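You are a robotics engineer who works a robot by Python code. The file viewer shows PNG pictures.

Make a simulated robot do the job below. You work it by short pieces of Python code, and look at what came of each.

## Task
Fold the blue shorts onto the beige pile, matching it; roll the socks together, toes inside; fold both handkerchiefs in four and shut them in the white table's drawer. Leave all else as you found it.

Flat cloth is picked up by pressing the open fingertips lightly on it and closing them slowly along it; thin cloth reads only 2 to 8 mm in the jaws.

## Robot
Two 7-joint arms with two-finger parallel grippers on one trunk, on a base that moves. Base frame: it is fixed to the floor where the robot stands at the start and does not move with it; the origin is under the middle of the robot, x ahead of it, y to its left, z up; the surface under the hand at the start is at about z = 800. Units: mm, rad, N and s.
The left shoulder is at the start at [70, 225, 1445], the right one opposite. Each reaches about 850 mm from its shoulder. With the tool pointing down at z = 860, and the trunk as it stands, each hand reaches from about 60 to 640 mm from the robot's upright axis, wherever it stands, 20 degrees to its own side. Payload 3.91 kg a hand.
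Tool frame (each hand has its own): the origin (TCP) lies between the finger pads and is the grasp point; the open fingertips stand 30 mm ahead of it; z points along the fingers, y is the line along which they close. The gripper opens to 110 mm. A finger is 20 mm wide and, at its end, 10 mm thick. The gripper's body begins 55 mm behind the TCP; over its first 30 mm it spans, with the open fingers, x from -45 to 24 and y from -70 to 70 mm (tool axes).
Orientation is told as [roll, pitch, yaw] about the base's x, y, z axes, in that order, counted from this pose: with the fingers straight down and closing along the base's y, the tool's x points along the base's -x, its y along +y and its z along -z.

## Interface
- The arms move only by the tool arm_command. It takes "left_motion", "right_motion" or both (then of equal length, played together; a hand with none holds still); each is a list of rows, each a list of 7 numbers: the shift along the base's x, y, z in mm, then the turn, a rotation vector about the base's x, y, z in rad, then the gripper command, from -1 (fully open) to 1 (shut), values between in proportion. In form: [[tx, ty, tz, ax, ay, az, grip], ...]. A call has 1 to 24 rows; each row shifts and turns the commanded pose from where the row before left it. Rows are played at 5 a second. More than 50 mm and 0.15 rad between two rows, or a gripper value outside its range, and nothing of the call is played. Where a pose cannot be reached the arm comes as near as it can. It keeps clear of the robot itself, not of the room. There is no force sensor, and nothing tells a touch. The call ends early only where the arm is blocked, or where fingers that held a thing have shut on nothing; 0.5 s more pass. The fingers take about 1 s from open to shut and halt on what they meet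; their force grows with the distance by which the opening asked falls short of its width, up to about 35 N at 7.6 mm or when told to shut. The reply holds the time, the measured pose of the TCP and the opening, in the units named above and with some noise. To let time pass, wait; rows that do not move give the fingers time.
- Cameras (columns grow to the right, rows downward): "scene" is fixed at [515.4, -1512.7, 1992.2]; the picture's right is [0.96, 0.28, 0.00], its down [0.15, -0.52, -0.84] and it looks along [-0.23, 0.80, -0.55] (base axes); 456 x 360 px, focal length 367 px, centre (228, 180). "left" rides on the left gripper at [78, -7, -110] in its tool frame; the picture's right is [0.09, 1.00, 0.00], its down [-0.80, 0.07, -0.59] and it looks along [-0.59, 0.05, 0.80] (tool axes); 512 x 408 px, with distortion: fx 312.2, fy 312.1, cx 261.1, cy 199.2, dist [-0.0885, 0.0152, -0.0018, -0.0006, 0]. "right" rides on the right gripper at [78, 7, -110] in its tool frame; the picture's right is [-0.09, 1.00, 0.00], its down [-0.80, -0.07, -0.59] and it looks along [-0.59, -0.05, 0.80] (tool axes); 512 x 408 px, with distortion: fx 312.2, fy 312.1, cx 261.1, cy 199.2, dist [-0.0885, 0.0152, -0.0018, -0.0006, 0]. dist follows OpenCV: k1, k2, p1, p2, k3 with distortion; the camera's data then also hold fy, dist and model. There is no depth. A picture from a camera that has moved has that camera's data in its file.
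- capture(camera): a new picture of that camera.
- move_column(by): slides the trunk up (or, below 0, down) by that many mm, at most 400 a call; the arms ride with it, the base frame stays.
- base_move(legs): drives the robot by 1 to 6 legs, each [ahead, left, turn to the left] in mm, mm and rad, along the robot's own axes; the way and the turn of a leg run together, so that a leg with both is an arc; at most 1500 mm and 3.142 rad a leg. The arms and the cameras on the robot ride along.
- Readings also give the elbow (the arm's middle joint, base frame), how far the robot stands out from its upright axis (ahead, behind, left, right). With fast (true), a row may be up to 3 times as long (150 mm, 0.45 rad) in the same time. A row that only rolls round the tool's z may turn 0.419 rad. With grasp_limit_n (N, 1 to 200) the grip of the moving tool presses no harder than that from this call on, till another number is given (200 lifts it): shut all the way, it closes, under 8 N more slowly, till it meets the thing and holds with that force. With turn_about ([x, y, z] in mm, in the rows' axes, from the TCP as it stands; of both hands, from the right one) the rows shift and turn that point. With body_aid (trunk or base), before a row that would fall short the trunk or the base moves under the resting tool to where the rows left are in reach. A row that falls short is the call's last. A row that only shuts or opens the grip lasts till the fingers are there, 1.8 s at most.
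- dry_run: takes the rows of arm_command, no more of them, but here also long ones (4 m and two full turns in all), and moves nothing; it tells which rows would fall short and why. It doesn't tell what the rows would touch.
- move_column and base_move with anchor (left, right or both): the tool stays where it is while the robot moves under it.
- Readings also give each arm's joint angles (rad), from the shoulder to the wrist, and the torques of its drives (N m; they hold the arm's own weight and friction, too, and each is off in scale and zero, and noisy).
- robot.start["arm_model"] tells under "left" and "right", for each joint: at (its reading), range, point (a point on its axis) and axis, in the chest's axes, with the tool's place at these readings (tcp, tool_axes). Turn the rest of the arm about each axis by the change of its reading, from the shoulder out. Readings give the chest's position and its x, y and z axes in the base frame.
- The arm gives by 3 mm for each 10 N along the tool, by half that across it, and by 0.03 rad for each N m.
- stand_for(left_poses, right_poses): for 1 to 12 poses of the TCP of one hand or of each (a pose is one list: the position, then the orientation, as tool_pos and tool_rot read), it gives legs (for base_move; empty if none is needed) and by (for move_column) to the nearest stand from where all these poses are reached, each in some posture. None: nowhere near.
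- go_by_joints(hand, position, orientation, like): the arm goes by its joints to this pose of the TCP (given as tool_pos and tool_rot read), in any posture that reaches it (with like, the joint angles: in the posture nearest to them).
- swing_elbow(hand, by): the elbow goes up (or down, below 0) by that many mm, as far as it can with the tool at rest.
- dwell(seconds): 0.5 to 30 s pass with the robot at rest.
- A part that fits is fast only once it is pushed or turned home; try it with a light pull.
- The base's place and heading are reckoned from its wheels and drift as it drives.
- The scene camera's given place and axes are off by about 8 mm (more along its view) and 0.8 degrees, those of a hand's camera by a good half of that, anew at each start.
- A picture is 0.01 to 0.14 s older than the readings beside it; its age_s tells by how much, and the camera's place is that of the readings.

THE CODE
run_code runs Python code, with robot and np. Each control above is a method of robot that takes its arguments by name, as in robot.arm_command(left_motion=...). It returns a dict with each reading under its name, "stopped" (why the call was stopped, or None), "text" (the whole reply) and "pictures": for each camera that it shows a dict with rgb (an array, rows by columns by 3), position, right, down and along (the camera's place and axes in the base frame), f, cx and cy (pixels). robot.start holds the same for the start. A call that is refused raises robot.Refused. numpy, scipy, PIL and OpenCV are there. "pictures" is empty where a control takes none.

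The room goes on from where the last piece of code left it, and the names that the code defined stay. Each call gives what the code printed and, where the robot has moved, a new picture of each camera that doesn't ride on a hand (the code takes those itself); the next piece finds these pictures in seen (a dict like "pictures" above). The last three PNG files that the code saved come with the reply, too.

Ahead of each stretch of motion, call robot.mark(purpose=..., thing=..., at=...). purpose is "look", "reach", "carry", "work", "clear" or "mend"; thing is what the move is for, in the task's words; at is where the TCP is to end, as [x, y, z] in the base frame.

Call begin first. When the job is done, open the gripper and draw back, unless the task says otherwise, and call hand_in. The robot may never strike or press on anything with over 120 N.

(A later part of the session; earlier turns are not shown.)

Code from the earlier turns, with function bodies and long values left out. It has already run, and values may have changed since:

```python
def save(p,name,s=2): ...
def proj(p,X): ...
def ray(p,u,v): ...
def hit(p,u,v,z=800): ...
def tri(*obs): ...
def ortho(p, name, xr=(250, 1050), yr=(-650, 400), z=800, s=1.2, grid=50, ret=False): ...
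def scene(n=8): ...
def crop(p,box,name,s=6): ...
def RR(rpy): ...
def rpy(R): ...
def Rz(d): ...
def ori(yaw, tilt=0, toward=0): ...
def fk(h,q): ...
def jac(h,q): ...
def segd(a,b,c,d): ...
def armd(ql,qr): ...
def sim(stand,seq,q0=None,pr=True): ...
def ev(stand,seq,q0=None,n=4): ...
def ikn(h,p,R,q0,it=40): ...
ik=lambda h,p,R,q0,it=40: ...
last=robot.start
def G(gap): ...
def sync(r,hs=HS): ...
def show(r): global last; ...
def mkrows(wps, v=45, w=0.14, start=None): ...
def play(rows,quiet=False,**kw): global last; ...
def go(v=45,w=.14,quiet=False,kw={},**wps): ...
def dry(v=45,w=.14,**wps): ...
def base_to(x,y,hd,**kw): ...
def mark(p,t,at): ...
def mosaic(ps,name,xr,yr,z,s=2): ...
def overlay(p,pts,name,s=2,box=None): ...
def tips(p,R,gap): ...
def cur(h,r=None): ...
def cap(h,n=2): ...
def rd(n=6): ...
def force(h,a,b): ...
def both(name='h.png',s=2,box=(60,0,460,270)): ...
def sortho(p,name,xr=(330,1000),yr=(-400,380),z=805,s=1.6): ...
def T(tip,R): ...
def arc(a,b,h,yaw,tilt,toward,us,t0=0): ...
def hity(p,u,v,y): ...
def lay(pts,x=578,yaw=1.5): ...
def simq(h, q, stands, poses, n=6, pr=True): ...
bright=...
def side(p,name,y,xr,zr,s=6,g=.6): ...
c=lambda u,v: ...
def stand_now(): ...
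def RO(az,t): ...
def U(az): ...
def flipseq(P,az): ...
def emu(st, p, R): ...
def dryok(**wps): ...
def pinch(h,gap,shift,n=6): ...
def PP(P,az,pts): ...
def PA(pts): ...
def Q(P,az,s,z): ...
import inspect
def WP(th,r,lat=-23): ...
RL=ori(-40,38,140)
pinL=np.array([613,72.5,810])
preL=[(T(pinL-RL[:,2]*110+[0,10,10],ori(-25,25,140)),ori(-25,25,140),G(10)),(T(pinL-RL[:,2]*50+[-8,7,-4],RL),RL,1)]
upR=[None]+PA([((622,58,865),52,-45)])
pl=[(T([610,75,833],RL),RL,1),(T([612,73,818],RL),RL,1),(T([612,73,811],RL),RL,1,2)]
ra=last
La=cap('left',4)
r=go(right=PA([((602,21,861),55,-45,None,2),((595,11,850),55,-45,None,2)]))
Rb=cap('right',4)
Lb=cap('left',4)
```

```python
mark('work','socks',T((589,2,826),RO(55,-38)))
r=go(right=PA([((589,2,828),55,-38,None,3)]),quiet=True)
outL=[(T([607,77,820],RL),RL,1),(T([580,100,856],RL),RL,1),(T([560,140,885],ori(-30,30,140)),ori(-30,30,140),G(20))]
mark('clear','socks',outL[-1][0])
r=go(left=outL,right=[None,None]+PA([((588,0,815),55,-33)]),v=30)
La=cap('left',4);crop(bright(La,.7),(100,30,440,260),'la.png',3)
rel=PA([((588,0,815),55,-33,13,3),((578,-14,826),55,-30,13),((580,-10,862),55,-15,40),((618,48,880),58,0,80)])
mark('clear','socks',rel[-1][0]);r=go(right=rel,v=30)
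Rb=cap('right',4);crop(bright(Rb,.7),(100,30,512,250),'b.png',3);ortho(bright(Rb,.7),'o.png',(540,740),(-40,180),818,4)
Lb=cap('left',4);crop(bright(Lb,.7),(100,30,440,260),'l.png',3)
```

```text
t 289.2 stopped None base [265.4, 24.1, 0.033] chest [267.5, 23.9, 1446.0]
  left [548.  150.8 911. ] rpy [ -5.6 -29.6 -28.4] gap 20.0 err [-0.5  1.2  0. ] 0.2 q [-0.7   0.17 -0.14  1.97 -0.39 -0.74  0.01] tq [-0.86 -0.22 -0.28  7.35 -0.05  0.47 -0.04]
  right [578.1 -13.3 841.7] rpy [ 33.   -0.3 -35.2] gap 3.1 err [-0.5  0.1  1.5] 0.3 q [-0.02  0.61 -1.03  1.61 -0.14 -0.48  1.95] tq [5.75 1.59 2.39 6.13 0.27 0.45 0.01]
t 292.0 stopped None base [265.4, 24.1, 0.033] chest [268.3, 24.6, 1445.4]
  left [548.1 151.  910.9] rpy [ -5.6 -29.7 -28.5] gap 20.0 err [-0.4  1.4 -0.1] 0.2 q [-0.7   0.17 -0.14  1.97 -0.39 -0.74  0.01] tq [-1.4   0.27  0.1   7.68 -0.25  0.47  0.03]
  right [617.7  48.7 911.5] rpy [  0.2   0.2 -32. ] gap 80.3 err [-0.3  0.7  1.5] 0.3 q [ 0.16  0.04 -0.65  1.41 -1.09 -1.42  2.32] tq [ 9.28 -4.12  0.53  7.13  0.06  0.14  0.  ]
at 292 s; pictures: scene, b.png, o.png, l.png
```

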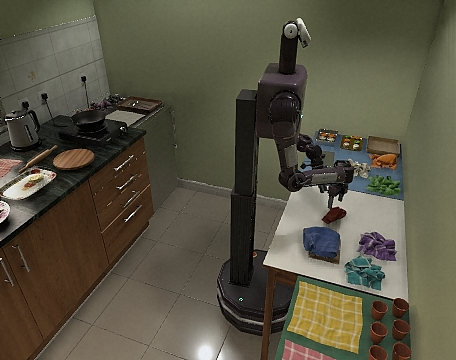

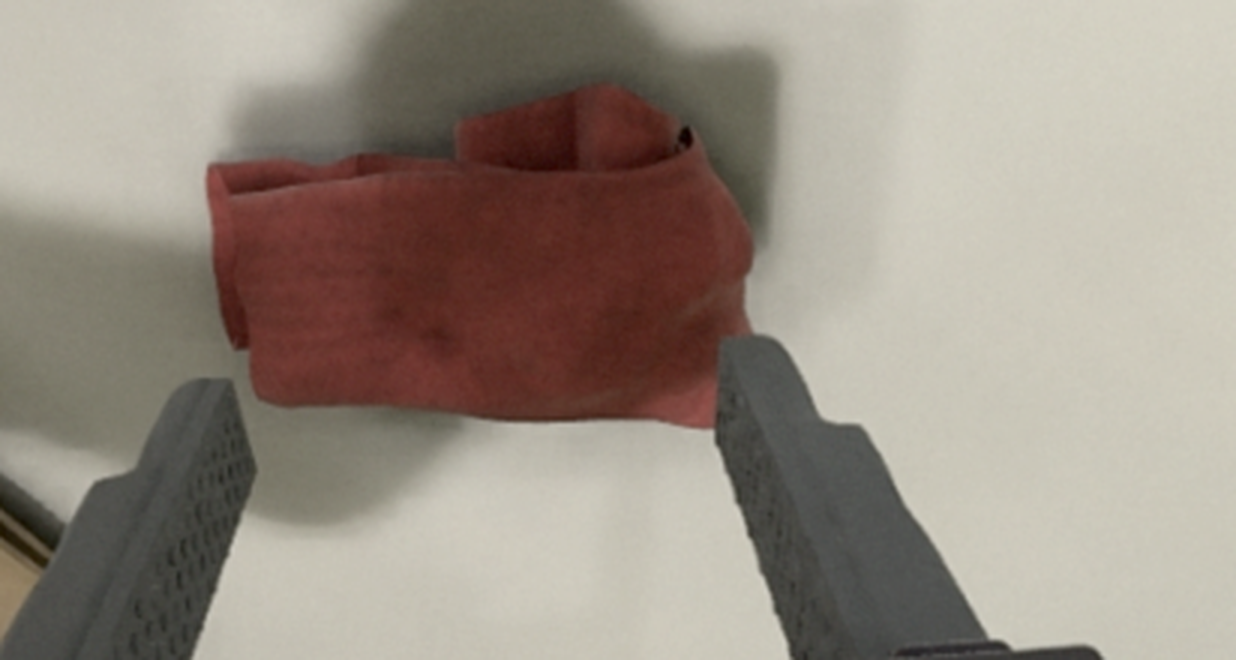

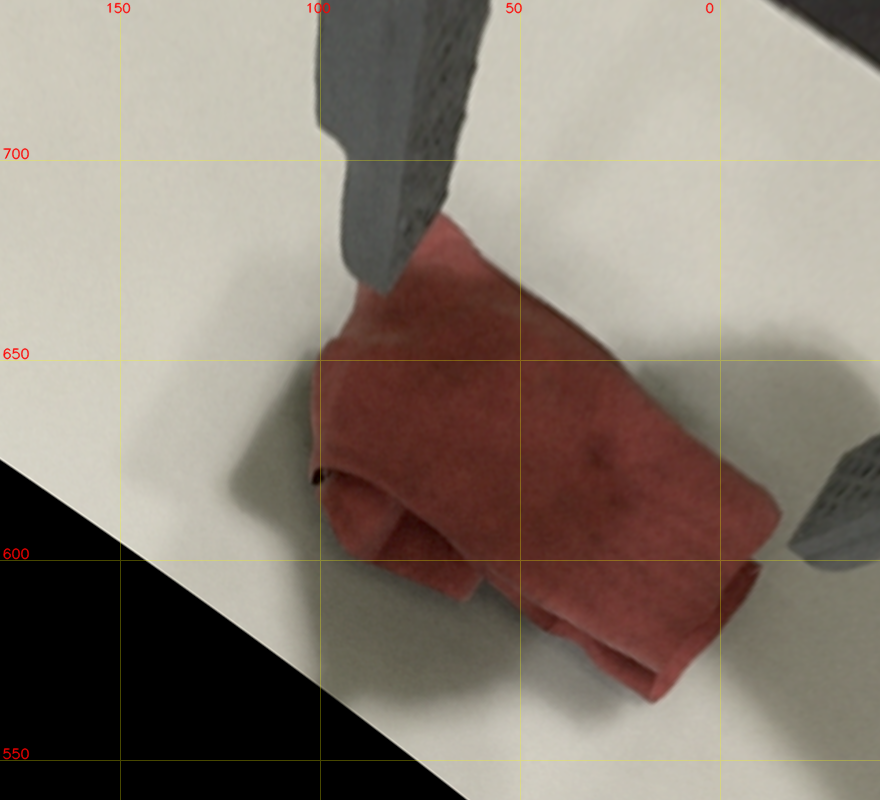

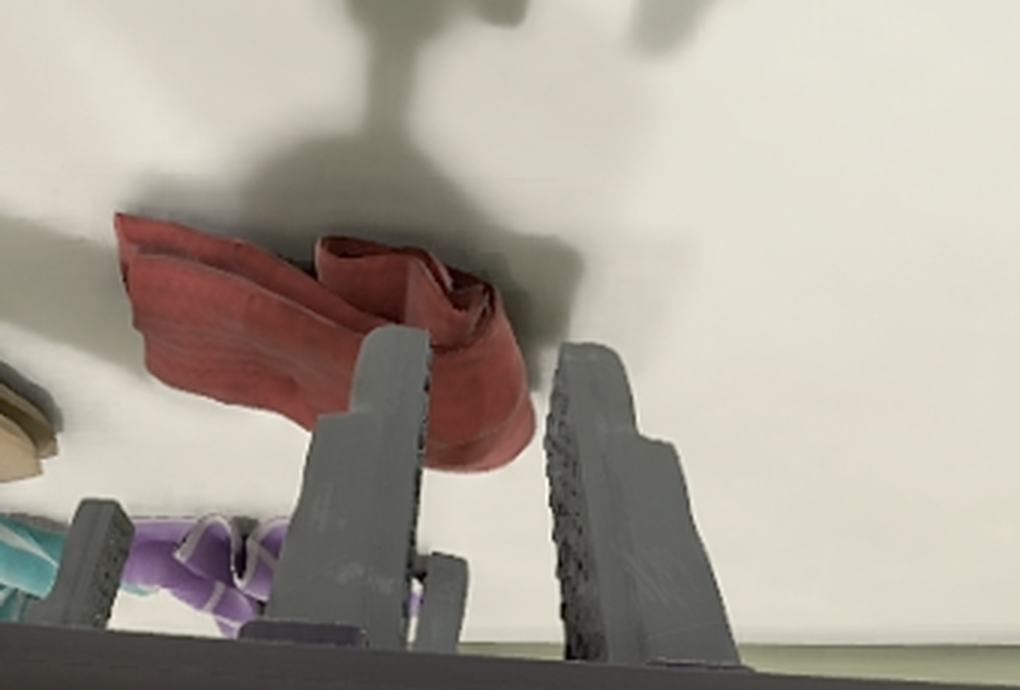

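```python
P=(619,42);az=58.5
pre=PP(P,az,[(13,845,-10,46),(13,826,-12,46)])
pin=PP(P,az,[(13,808,-12,46,3),(13.5,808,-12,41),(23,807.6,-18,22,4),(28,807.4,-22,0,3),(28,807.7,-22,0,3)])
print(dryok(right=pre+pin))
mark('reach','socks',pin[0][0]);r0=go(right=pre)
mark('work','socks',pin[-1][0]);r1=go(right=pin)
Rb=cap('right',4);crop(bright(Rb,.7),(100,30,512,280),'b.png',3)
Lb=cap('left',4);crop(bright(Lb,.7),(100,30,440,260),'l.png',3)
```

```text
every row is in reach
t 293.4 stopped None base [265.4, 24.1, 0.033] chest [268.5, 24.6, 1445.3]
  left [548.4 151.1 910.7] rpy [ -5.6 -29.7 -28.5] gap 20.0 err [-0.1  1.5 -0.3] 0.2 q [-0.7   0.17 -0.14  1.97 -0.39 -0.74  0.01] tq [-1.45  0.13 -0.05  7.73 -0.12  0.45 -0.02]
  right [623.1  47.8 856.3] rpy [ 12.    0.  -31.7] gap 46.4 err [0.6 0.  1. ] 0.2 q [ 0.24  0.28 -0.98  1.39 -0.65 -0.97  2.19] tq [ 9.11 -1.79  2.76  6.92  0.1   0.12  0.04]
t 297.0 stopped None base [265.4, 24.1, 0.033] chest [267.6, 24.3, 1445.9]
  left [548.2 150.9 910.8] rpy [ -5.6 -29.7 -28.5] gap 20.0 err [-0.3  1.3 -0.2] 0.2 q [-0.7   0.17 -0.14  1.97 -0.39 -0.74  0.01] tq [-1.2  -0.06  0.    7.58 -0.17  0.45 -0.02]
  right [627.8  56.8 838.7] rpy [ 22.2  -0.3 -31.4] gap 12.5 err [0.  0.5 3.2] 0.4 q [ 0.25  0.34 -1.09  1.37 -0.41 -0.73  2.09] tq [ 7.91 -1.25  2.4   4.97  0.16  0.16  0.03]
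at 298 s; pictures: scene, b.png, l.png
```

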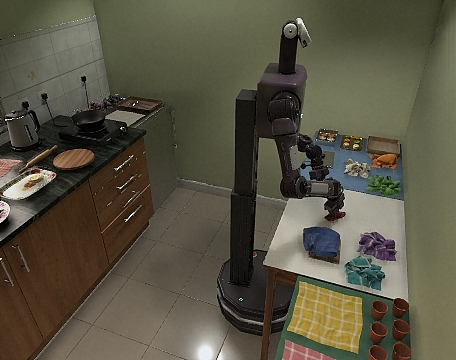

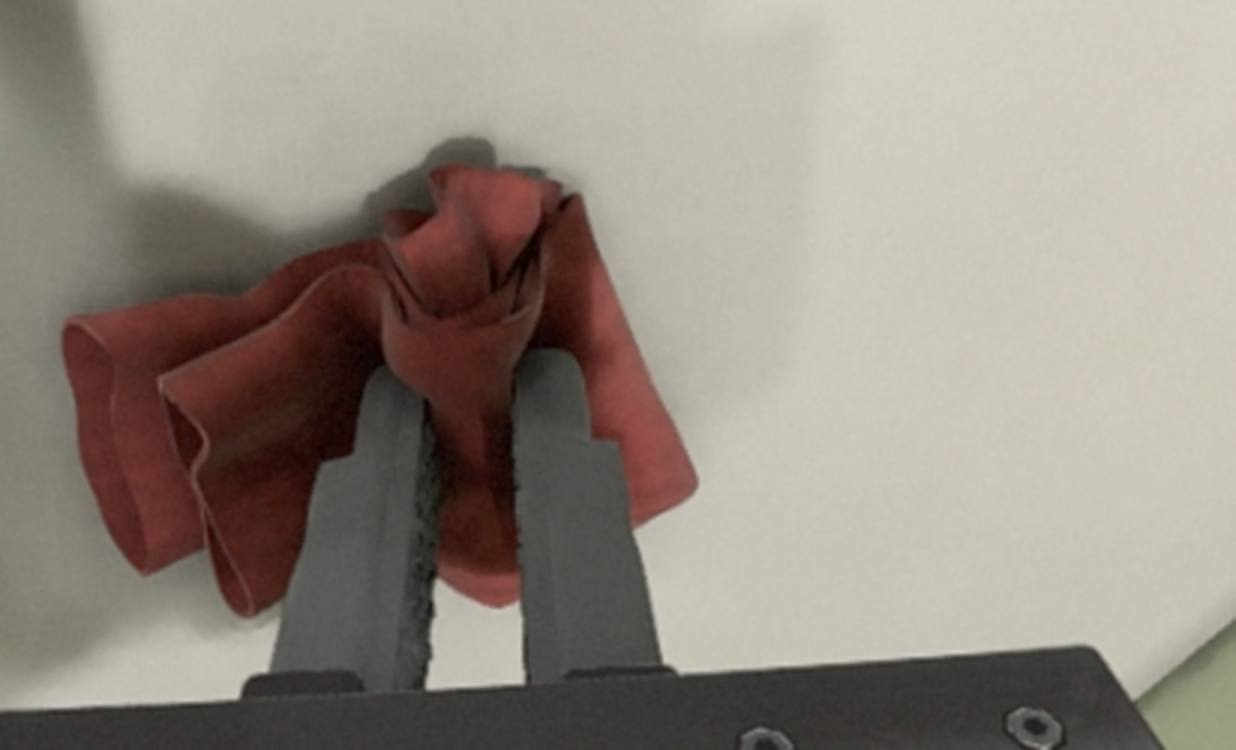

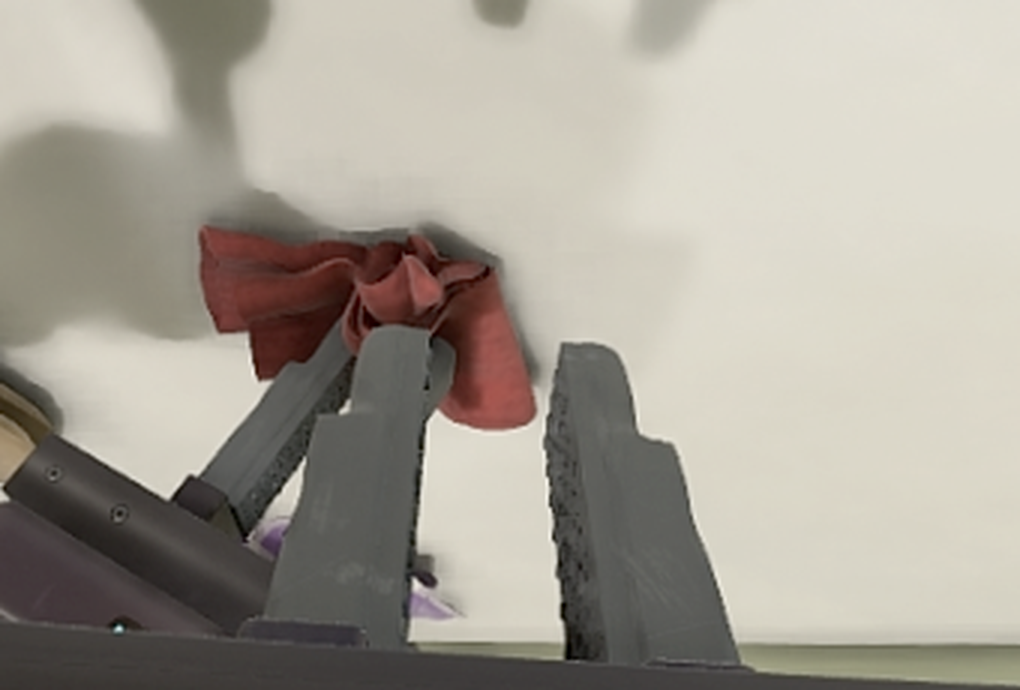

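```python
up=PP(P,az,[(30,830,-24),(30,876,-32)])
print(dryok(right=up))
mark('work','socks',up[-1][0]);r1=go(right=up,v=25)
Rb=cap('right',4);crop(bright(Rb,.7),(100,30,512,280),'b.png',3)
Lb=cap('left',4);crop(bright(Lb,.7),(60,30,440,300),'l.png',3)
```

```text
every row is in reach
t 304.1 stopped None base [265.4, 24.1, 0.033] chest [268.4, 24.3, 1445.8]
  left [548.4 150.9 910.8] rpy [ -5.6 -29.7 -28.5] gap 20.0 err [-0.1  1.3 -0.2] 0.2 q [-0.7   0.17 -0.14  1.97 -0.39 -0.74  0.01] tq [-1.09  0.    0.03  7.5  -0.18  0.49  0.  ]
  right [626.2  53.5 902.3] rpy [ 31.8   0.  -31.4] gap 12.1 err [-0.2 -0.5  0.9] 0.2 q [ 0.19  0.5  -1.07  1.66 -0.38 -0.68  2.12] tq [ 7.71 -0.79  3.23  6.78  0.56  0.64 -0.04]
at 305 s; pictures: scene, b.png, l.png
```

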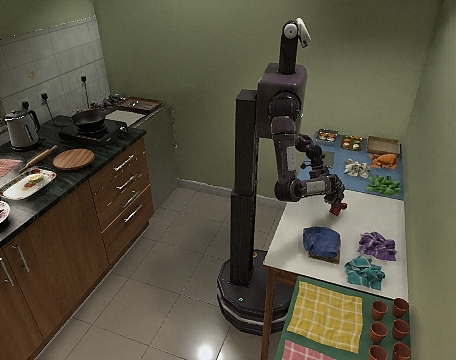

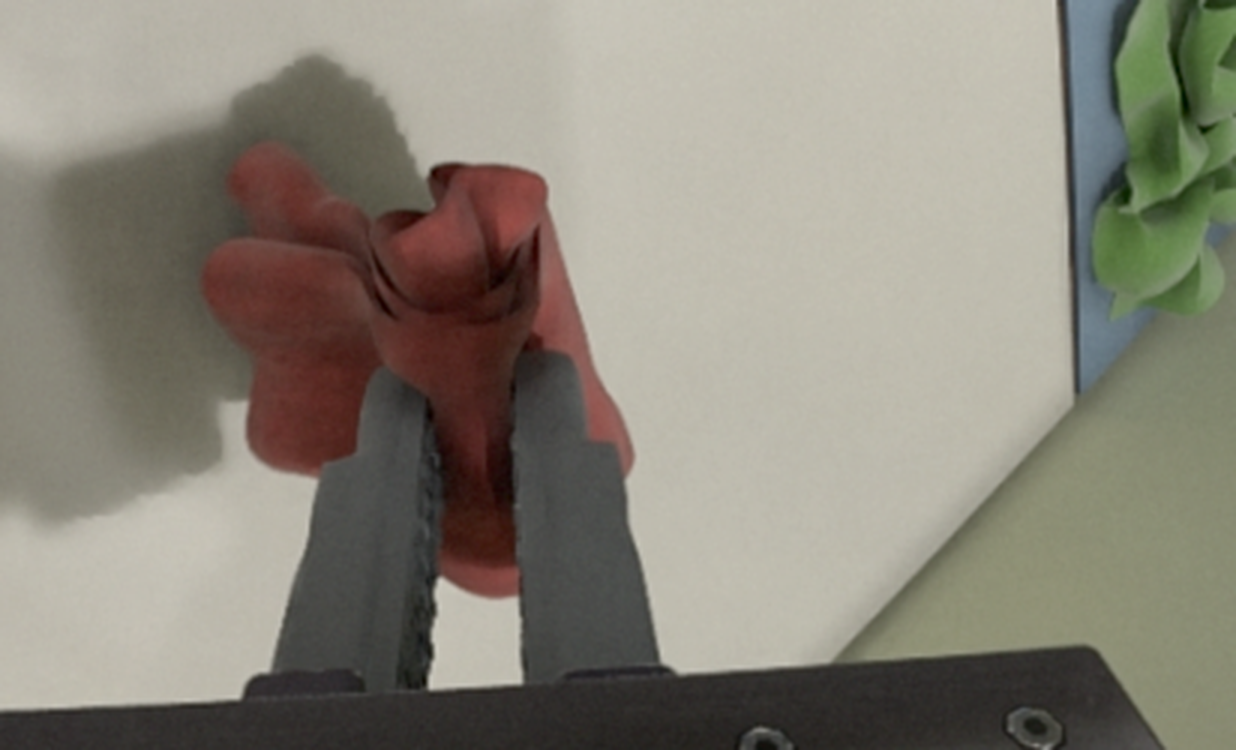

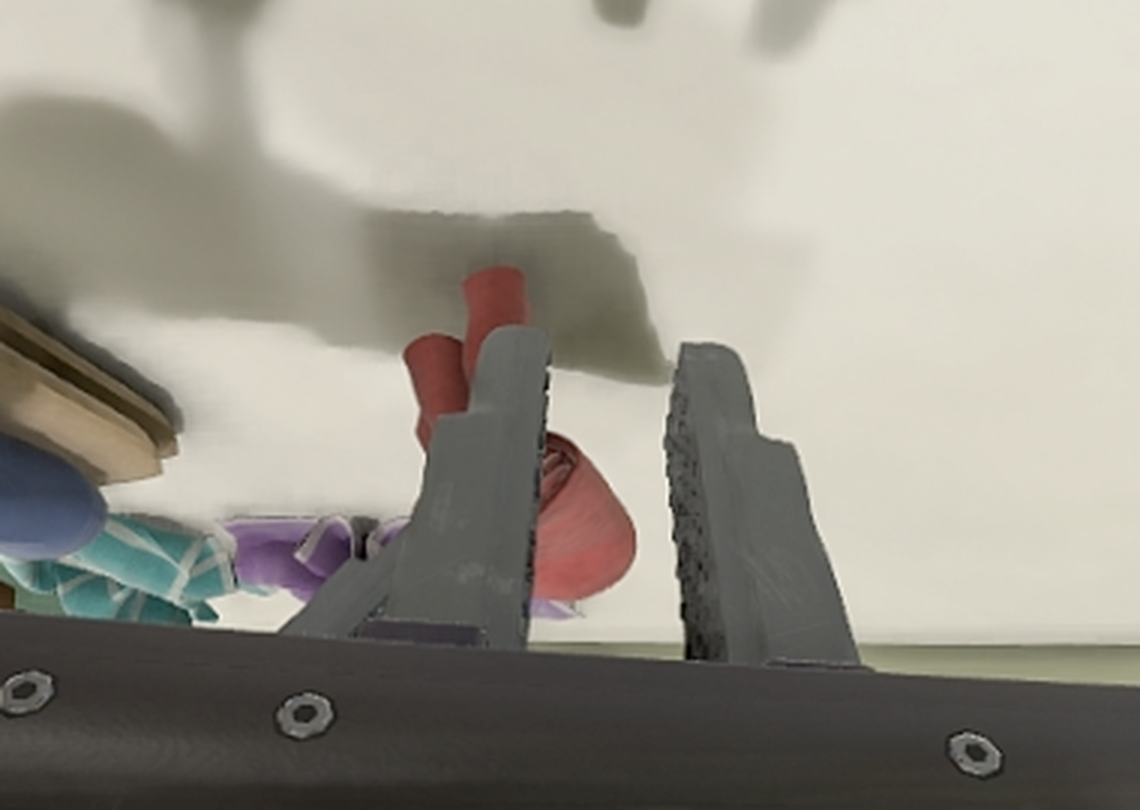

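```python
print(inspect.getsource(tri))
for nm,a,b in [('long',(190,84),(225,121)),('short',(175,120),(203,144))]:
    X=tri([(Rb,*a),(Lb,*b)]) if 'obs' in inspect.getsource(tri).split('\n')[0] or True else None
    print(nm,X)
```

```text
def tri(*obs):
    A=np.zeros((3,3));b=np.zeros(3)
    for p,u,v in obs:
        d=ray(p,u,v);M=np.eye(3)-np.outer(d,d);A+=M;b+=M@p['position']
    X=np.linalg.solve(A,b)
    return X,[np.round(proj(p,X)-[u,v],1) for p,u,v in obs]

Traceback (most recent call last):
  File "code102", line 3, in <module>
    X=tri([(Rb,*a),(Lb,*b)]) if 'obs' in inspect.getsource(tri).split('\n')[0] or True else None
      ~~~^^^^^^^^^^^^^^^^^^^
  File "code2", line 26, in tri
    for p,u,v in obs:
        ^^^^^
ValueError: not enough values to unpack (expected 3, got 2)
at 305 s; pictures: none, as the robot has not moved
```

```python
for nm,a,b in [('long',(190,84),(225,121)),('short',(175,120),(203,144))]:
    X,e=tri((Rb,*a),(Lb,*b));d=X-[P[0],P[1],0]
    print(nm,X,e,'s',d@U(az),'lat',d@U(az-90))
```

```text
long [603.25  76.07 812.42] [array([-3. , -0.9]), array([1.7, 1.5])] s 20.819155718997948 lat -31.23347073369957
short [605.89  54.63 827.98] [array([-1.2, -0.3]), array([0.6, 0.5])] s 3.9163024460580917 lat -17.77270988009473
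at 305 s; pictures: none, as the robot has not moved
```

```python
dr=PP(P,az,[(105,876,-60),(88,858,-60),(58,844,-57),(35,833,-48),(18,823,-38),(10,816,-32)])
print(dryok(right=dr))
mark('work','socks',dr[-1][0]);r1=go(right=dr[:3],v=22)
Rb=cap('right',4);crop(bright(Rb,.7),(100,30,512,280),'b.png',3)
Lb=cap('left',4);crop(bright(Lb,.7),(60,30,440,300),'l.png',3)
```

```text
every row is in reach
t 308.9 stopped None base [265.4, 24.1, 0.033] chest [268.3, 24.4, 1445.4]
  left [548.6 151.  910.6] rpy [ -5.6 -29.7 -28.5] gap 20.0 err [ 0.1  1.4 -0.4] 0.2 q [-0.7   0.17 -0.14  1.97 -0.39 -0.74  0.01] tq [-1.83  0.17 -0.14  7.73 -0.11  0.48 -0.02]
  right [635.6  69.9 860.8] rpy [ 57.2   0.1 -31.5] gap 11.2 err [-0.6 -0.1  0.5] 0.2 q [ 0.11  0.45 -1.12  1.35 -0.02 -0.01  1.9 ] tq [ 7.32 -0.25  2.54  6.74  0.61  0.88  0.02]
at 310 s; pictures: scene, b.png, l.png
```

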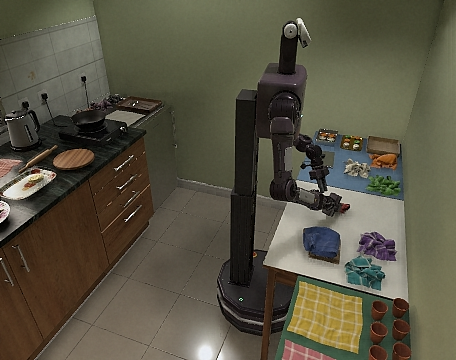

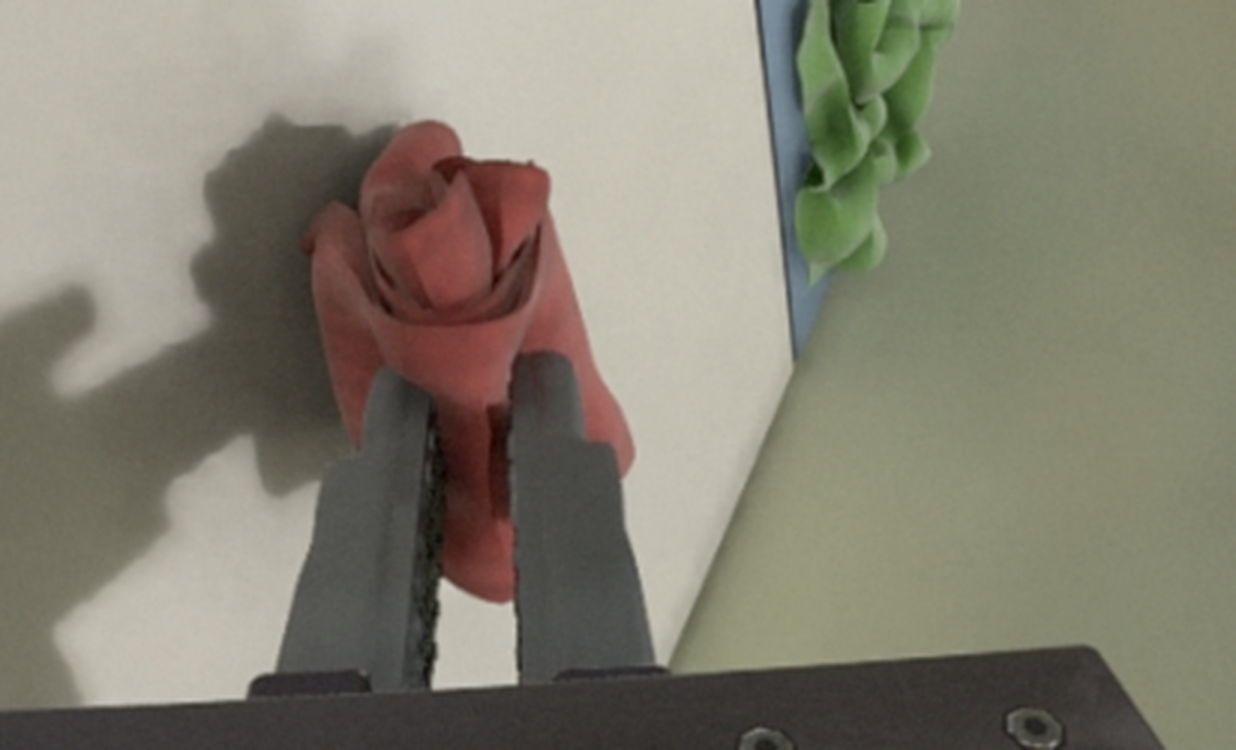

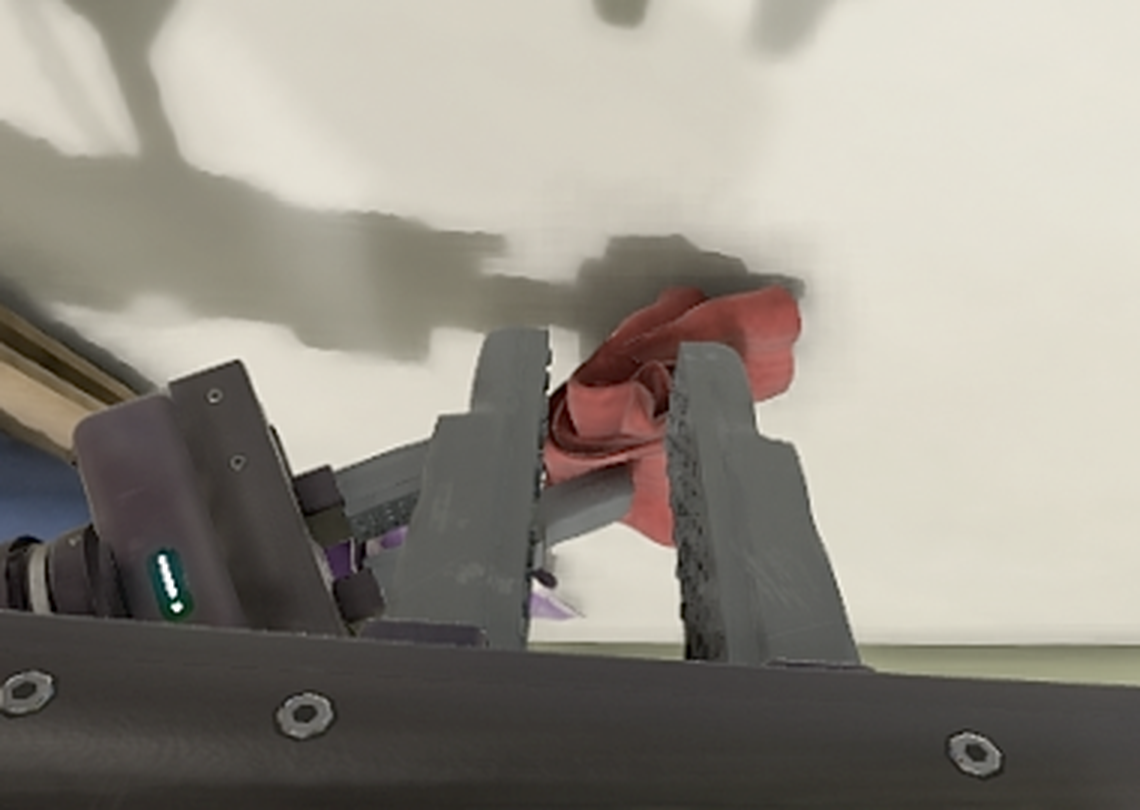

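```python
r1=go(right=dr[3:],v=18)
La=cap('left',4);crop(bright(La,.7),(60,30,440,300),'la.png',3)
rel=PP(P,az,[(5,818,-34,30,4),(-8,826,-34,34,2),(-16,858,-24,44),(10,880,-5,60)])
print(dryok(right=rel))
mark('clear','socks',rel[-1][0]);r1=go(right=rel,v=25)
Rb=cap('right',4);crop(bright(Rb,.7),(100,30,512,280),'b.png',3)
Lb=cap('left',4);crop(bright(Lb,.7),(160,60,340,200),'l.png',6)
```

```text
t 315.3 stopped None base [265.4, 24.1, 0.033] chest [268.4, 24.6, 1445.2]
  left [548.6 151.1 910.6] rpy [ -5.6 -29.7 -28.5] gap 20.0 err [ 0.1  1.5 -0.4] 0.2 q [-0.7   0.17 -0.14  1.97 -0.39 -0.74  0.01] tq [-1.69  0.24 -0.04  7.82 -0.22  0.44  0.02]
  right [616.   37.5 844. ] rpy [ 32.4   0.  -31.6] gap 10.8 err [0.1 0.5 2.6] 0.4 q [ 0.17  0.48 -1.12  1.49 -0.25 -0.53  2.02] tq [6.15 0.84 2.73 5.93 0.09 0.09 0.06]
every row is in reach
t 318.1 stopped None base [265.4, 24.1, 0.033] chest [268.3, 24.5, 1446.0]
  left [548.1 151.  910.8] rpy [ -5.6 -29.7 -28.5] gap 20.0 err [-0.4  1.4 -0.2] 0.2 q [-0.7   0.17 -0.14  1.97 -0.39 -0.74  0.01] tq [-1.16  0.29 -0.07  7.54 -0.24  0.4   0.01]
  right [622.2  47.9 912.2] rpy [  5.1  -0.2 -31.4] gap 60.1 err [-0.7 -0.4  2.3] 0.3 q [ 0.24  0.16 -0.8   1.45 -1.1  -1.23  2.46] tq [10.14 -2.96  1.83  6.36  0.16  0.18 -0.03]
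at 318 s; pictures: scene, la.png, b.png, l.png
```

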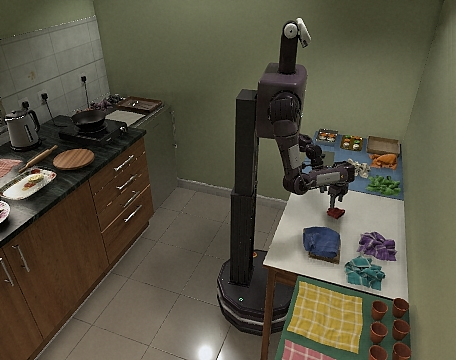

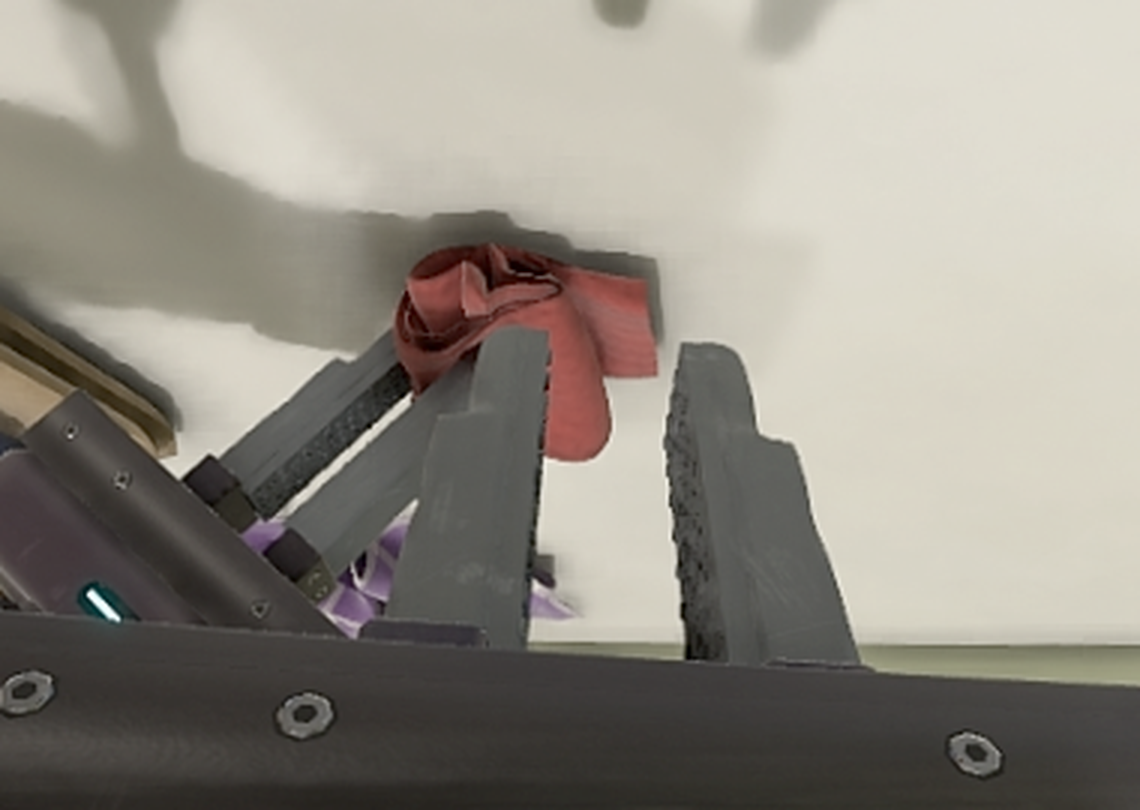

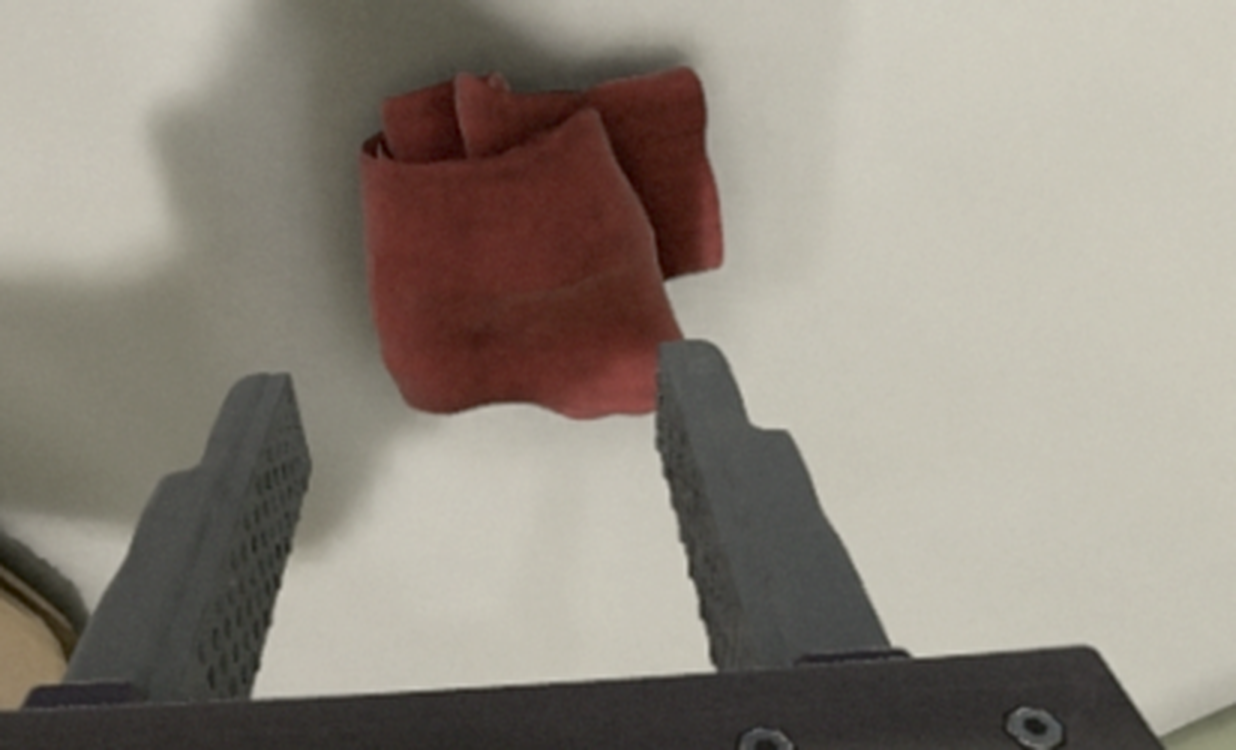

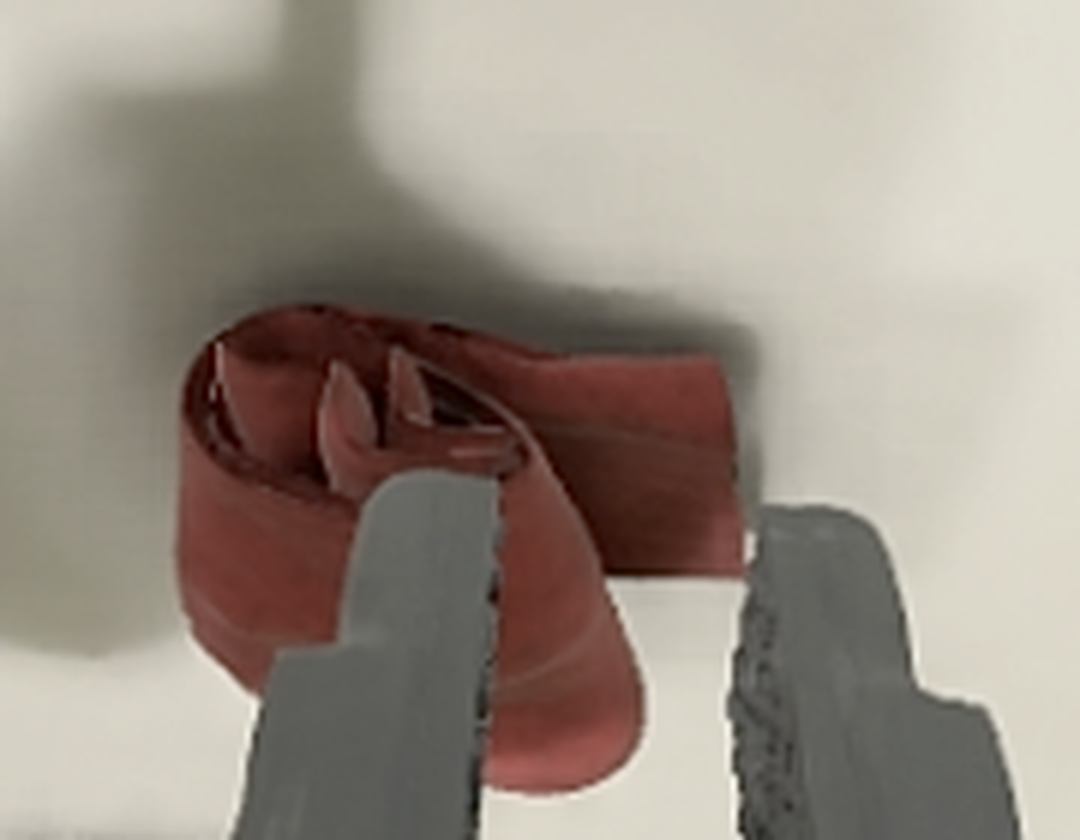

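```python
Rs=cap('right',6);ortho(bright(Rb,.7),'o.png',(560,720),(-10,150),820,5)
mark('reach','drawer',[234,-92,911])
r=base_to(-60,-190,-4)
La=cap('left',4);crop(bright(La,.75),(0,0,512,408),'l.png',2)
Ra=cap('right',4);crop(bright(Ra,.75),(0,0,512,408),'r.png',2)
```

```text
t 321.2 stopped None base [-60.8, -190.2, -0.079] chest [-57.6, -189.2, 1446.0]
  left [234.8 -94.3 910.8] rpy [ -5.6 -29.7 -34.8] gap 20.0 err [0. 0. 0.] 0.0 q [-0.7   0.17 -0.14  1.97 -0.39 -0.74  0.01] tq [-0.96 -0.2   0.16  7.45 -0.26  0.34  0.04]
  right [ 297.2 -204.6  911.8] rpy [  5.1  -0.2 -37.7] gap 60.1 err [0. 0. 0.] 0.0 q [ 0.24  0.16 -0.8   1.45 -1.1  -1.23  2.45] tq [10.7  -3.85  2.5   6.59  0.11  0.16 -0.02]
at 321 s; pictures: scene, o.png, l.png, r.png
```

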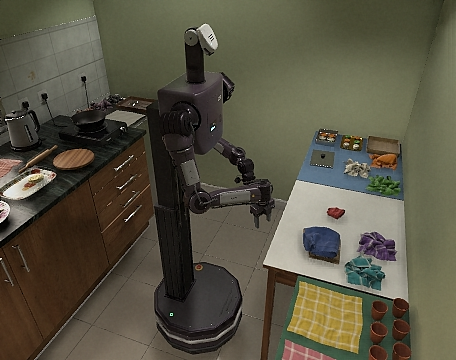

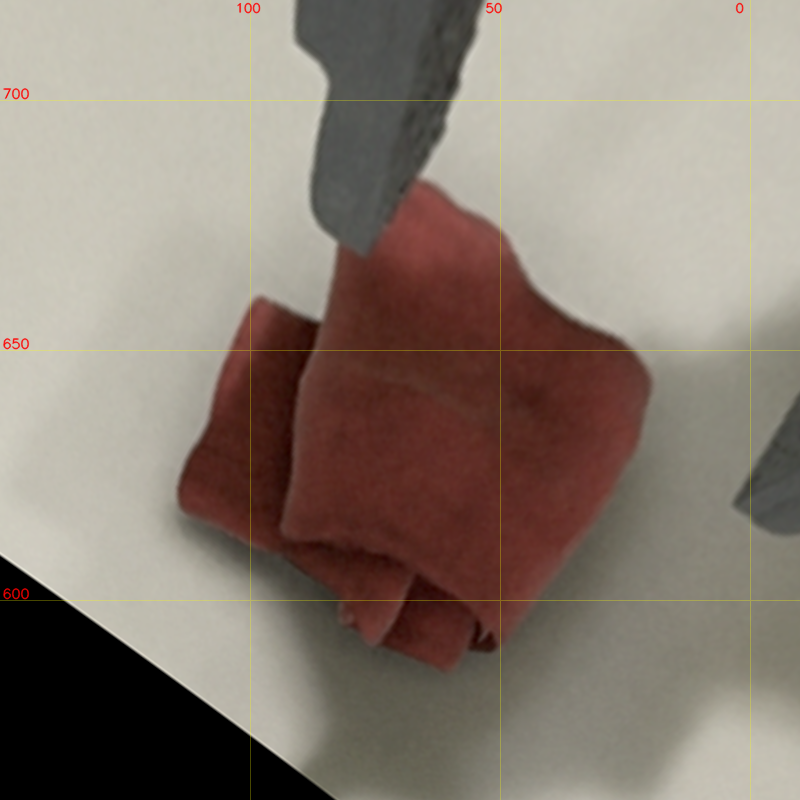

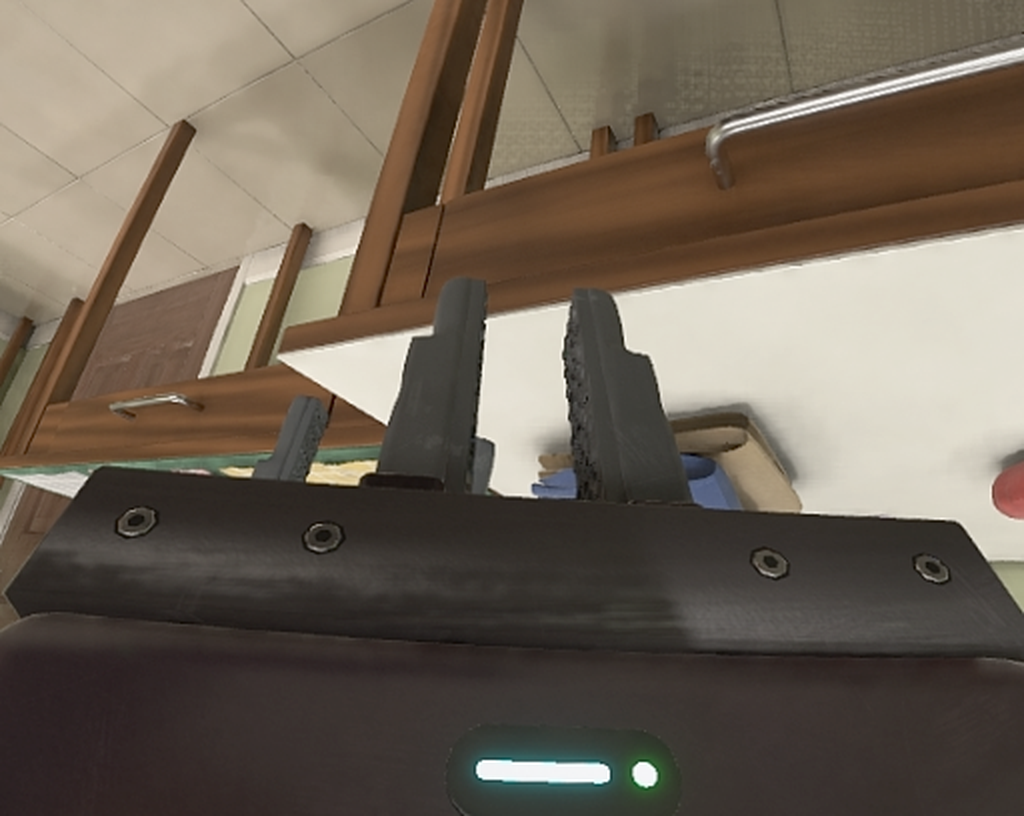

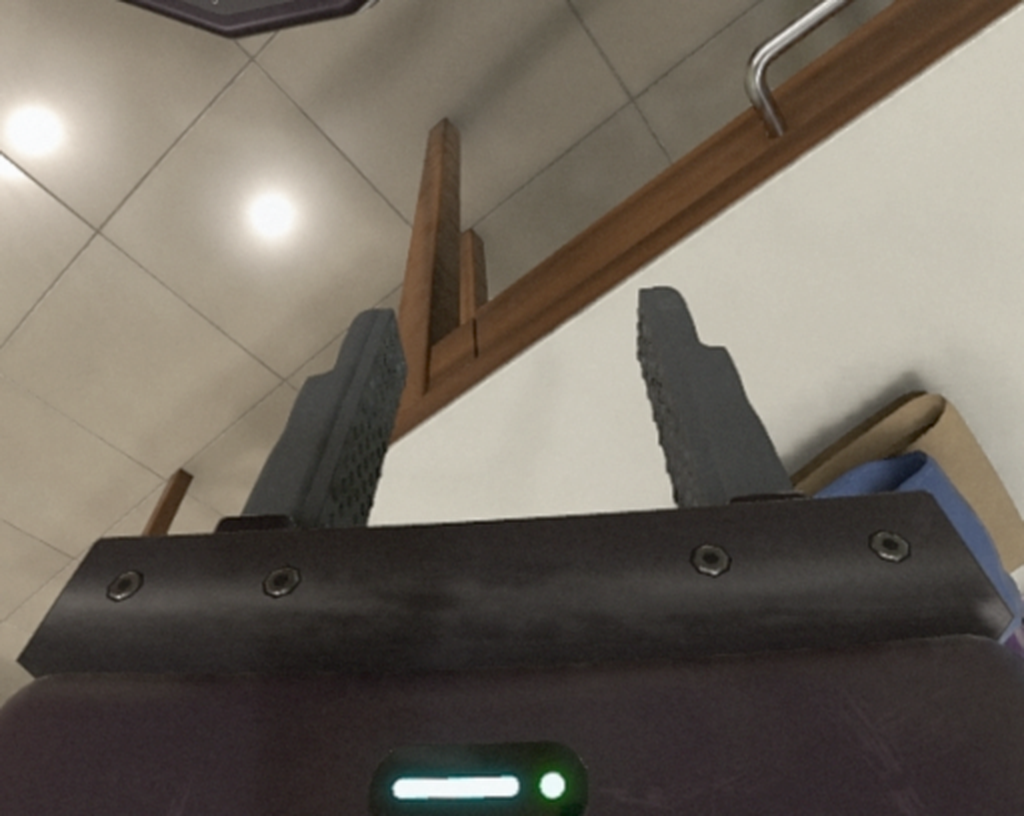

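```python
crop(bright(La,.7),(320,0,512,130),'l.png',6);crop(bright(Ra,.7),(330,0,460,100),'r.png',8)
for nm,a,b in [('post',(725,183),(776,132)),('bend',(718,133),(756,70)),('dr edge bottom',(442,205),(475,320))]:
    print(nm,tri((La,a[0]/2,a[1]/2),(Ra,b[0]/2,b[1]/2)))
print('table edge',[hit(La,u/2,v/2,800) for u,v in [(280,354),(700,281),(1020,222)]],[hit(Ra,u/2,v/2,800) for u,v in [(400,437),(800,158),(1020,6)]])
```

```text
post (array([383.85, -94.15, 721.66]), [array([-0.1, -0.1]), array([0.2, 0. ])])
bend (array([353.35, -87.19, 719.41]), [array([0.7, 0.4]), array([-0.8, -0.1])])
dr edge bottom (array([ 369.96, -285.57,  677.03]), [array([1.4, 0.6]), array([-1.6, -0.3])])
table edge [array([ 331.94, -365.25,  800.  ]), array([358.46, -98.71, 800.  ]), array([365.97,  20.71, 800.  ])] [array([ 339.35, -304.45,  800.  ]), array([ 358.3 , -108.55,  800.  ]), array([366.75, -22.79, 800.  ])]
at 321 s; pictures: l.png, r.png
```

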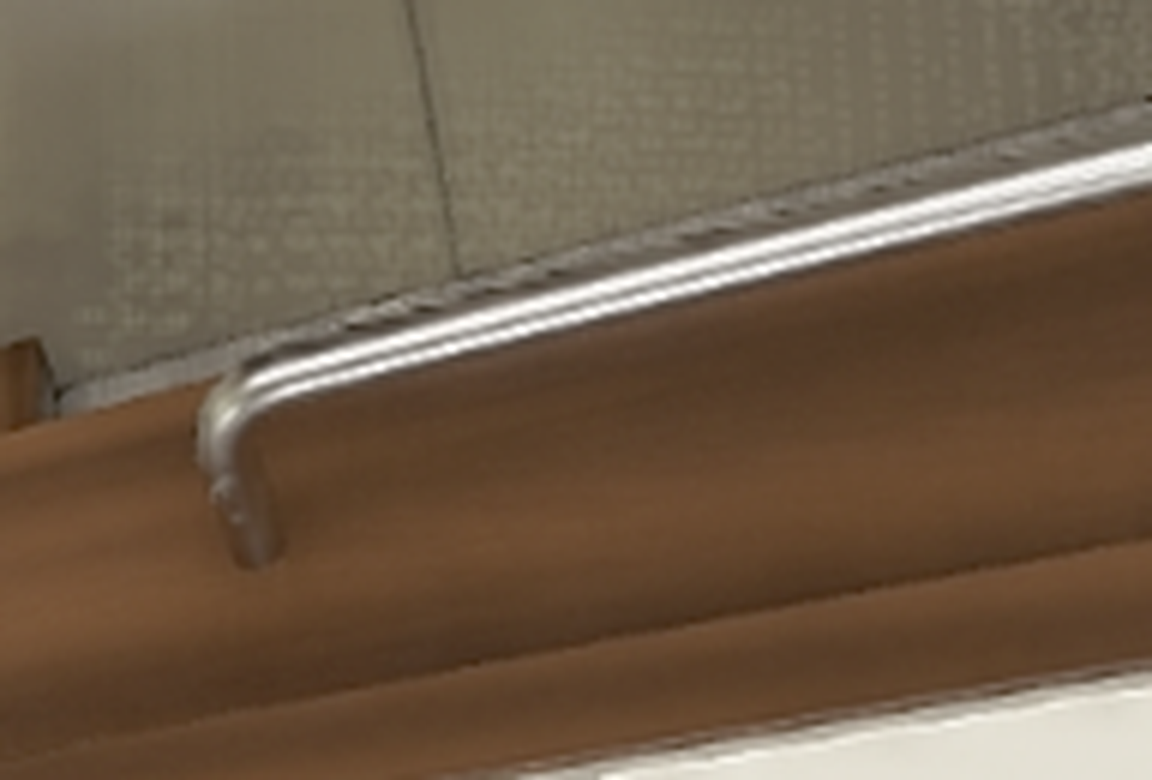

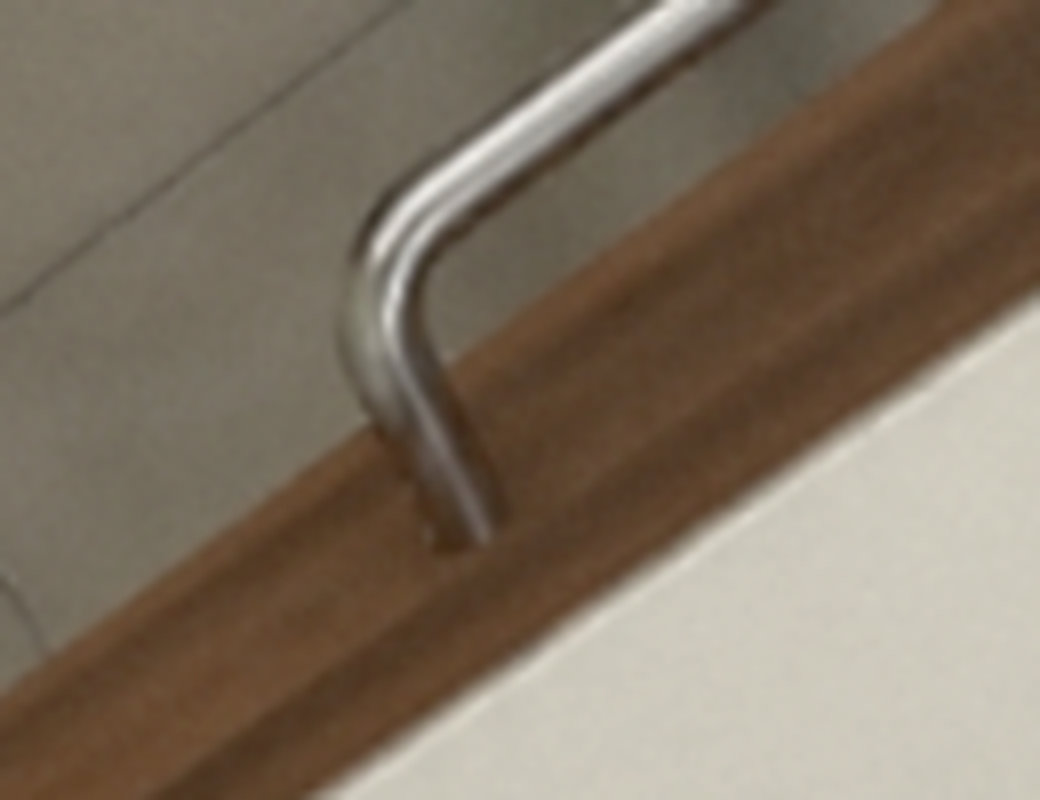

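```python
print([hit(La,320+u/6,v/6,720) for u,v in [(320,365),(700,268),(1140,158)]],[hit(Ra,330+u/8,v/8,720) for u,v in [(470,185),(690,25)]])
AD=-5.2;RD=ori(AD-90,55,AD+180)
bar=np.array([355.5,-27,720.])
def Hb(d,depth=16,b=None): 
    b=bar if b is None else b
    return T(b-U(AD)*d+RD[:,2]*depth,RD)
pre=[(Hb(20,-45),RD,G(36))]
print(dryok(left=pre+[(Hb(0),RD,None),(Hb(120),RD,None),(Hb(245),RD,None)]))
o=simq('left',last['left_joint angles'],[stand_now()]*4,[(Hb(20,-45),RD),(Hb(0),RD),(Hb(120),RD),(Hb(245),RD)],n=10)
```

```text
[array([351.15, -73.25, 720.  ]), array([356.42, -18.72, 720.  ]), array([361.52,  36.7 , 720.  ])] [array([351.92, -73.88, 720.  ]), array([354.79, -46.  , 720.  ])]
every row is in reach
   (-62.6, -193.2, np.float64(-4.5263665815335035), 1446.0) [-0.34  0.24 -0.6   1.06  0.51  0.19 -1.08] e=0,0
   (-62.6, -193.2, np.float64(-4.5263665815335035), 1446.0) [-0.07  0.09 -0.51  0.67  0.4   0.3  -1.1 ] e=0,0
   (-62.6, -193.2, np.float64(-4.5263665815335035), 1446.0) [-0.36  0.13 -0.48  0.85  0.46  0.4  -1.14] e=0,0
   (-62.6, -193.2, np.float64(-4.5263665815335035), 1446.0) [-0.56  0.08 -0.39  0.82  0.48  0.64 -1.17] e=0,0
at 321 s; pictures: scene
```

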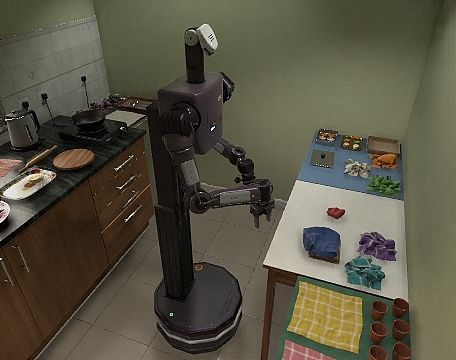

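```python
bar=np.array([356.7,-16,720.])
pre=[(Hb(8,-35),RD,G(36))]
mark('reach','drawer',Hb(0));r=go(left=pre)
La=cap('left',4);crop(bright(La,.75),(0,0,512,408),'l.png',2)
Ra=cap('right',4);crop(bright(Ra,.75),(256,0,512,200),'r.png',3)
print([np.round(proj(La,bar+U(AD+90)*s)*2) for s in (-70,-40,0,40)])
```

```text
t 324.0 stopped None base [-60.8, -190.2, -0.079] chest [-56.2, -188.7, 1446.0]
  left [295.7 -10.  757.2] rpy [ 55.    0.2 -95.3] gap 37.0 err [-0.   0.4 -0.1] 0.2 q [-0.28  0.26 -0.63  1.01  0.51  0.18 -1.03] tq [ 1.13  0.73  0.82  4.55  1.03  0.66 -0.01]
  right [ 297.8 -204.1  911.6] rpy [  5.1  -0.1 -37.7] gap 60.1 err [ 0.6  0.5 -0.2] 0.1 q [ 0.24  0.16 -0.8   1.45 -1.1  -1.23  2.46] tq [10.57 -3.58  2.28  6.54  0.01  0.03 -0.03]
[array([521., 430.]), array([528., 363.]), array([540., 256.]), array([554., 121.])]
at 324 s; pictures: scene, l.png, r.png
```

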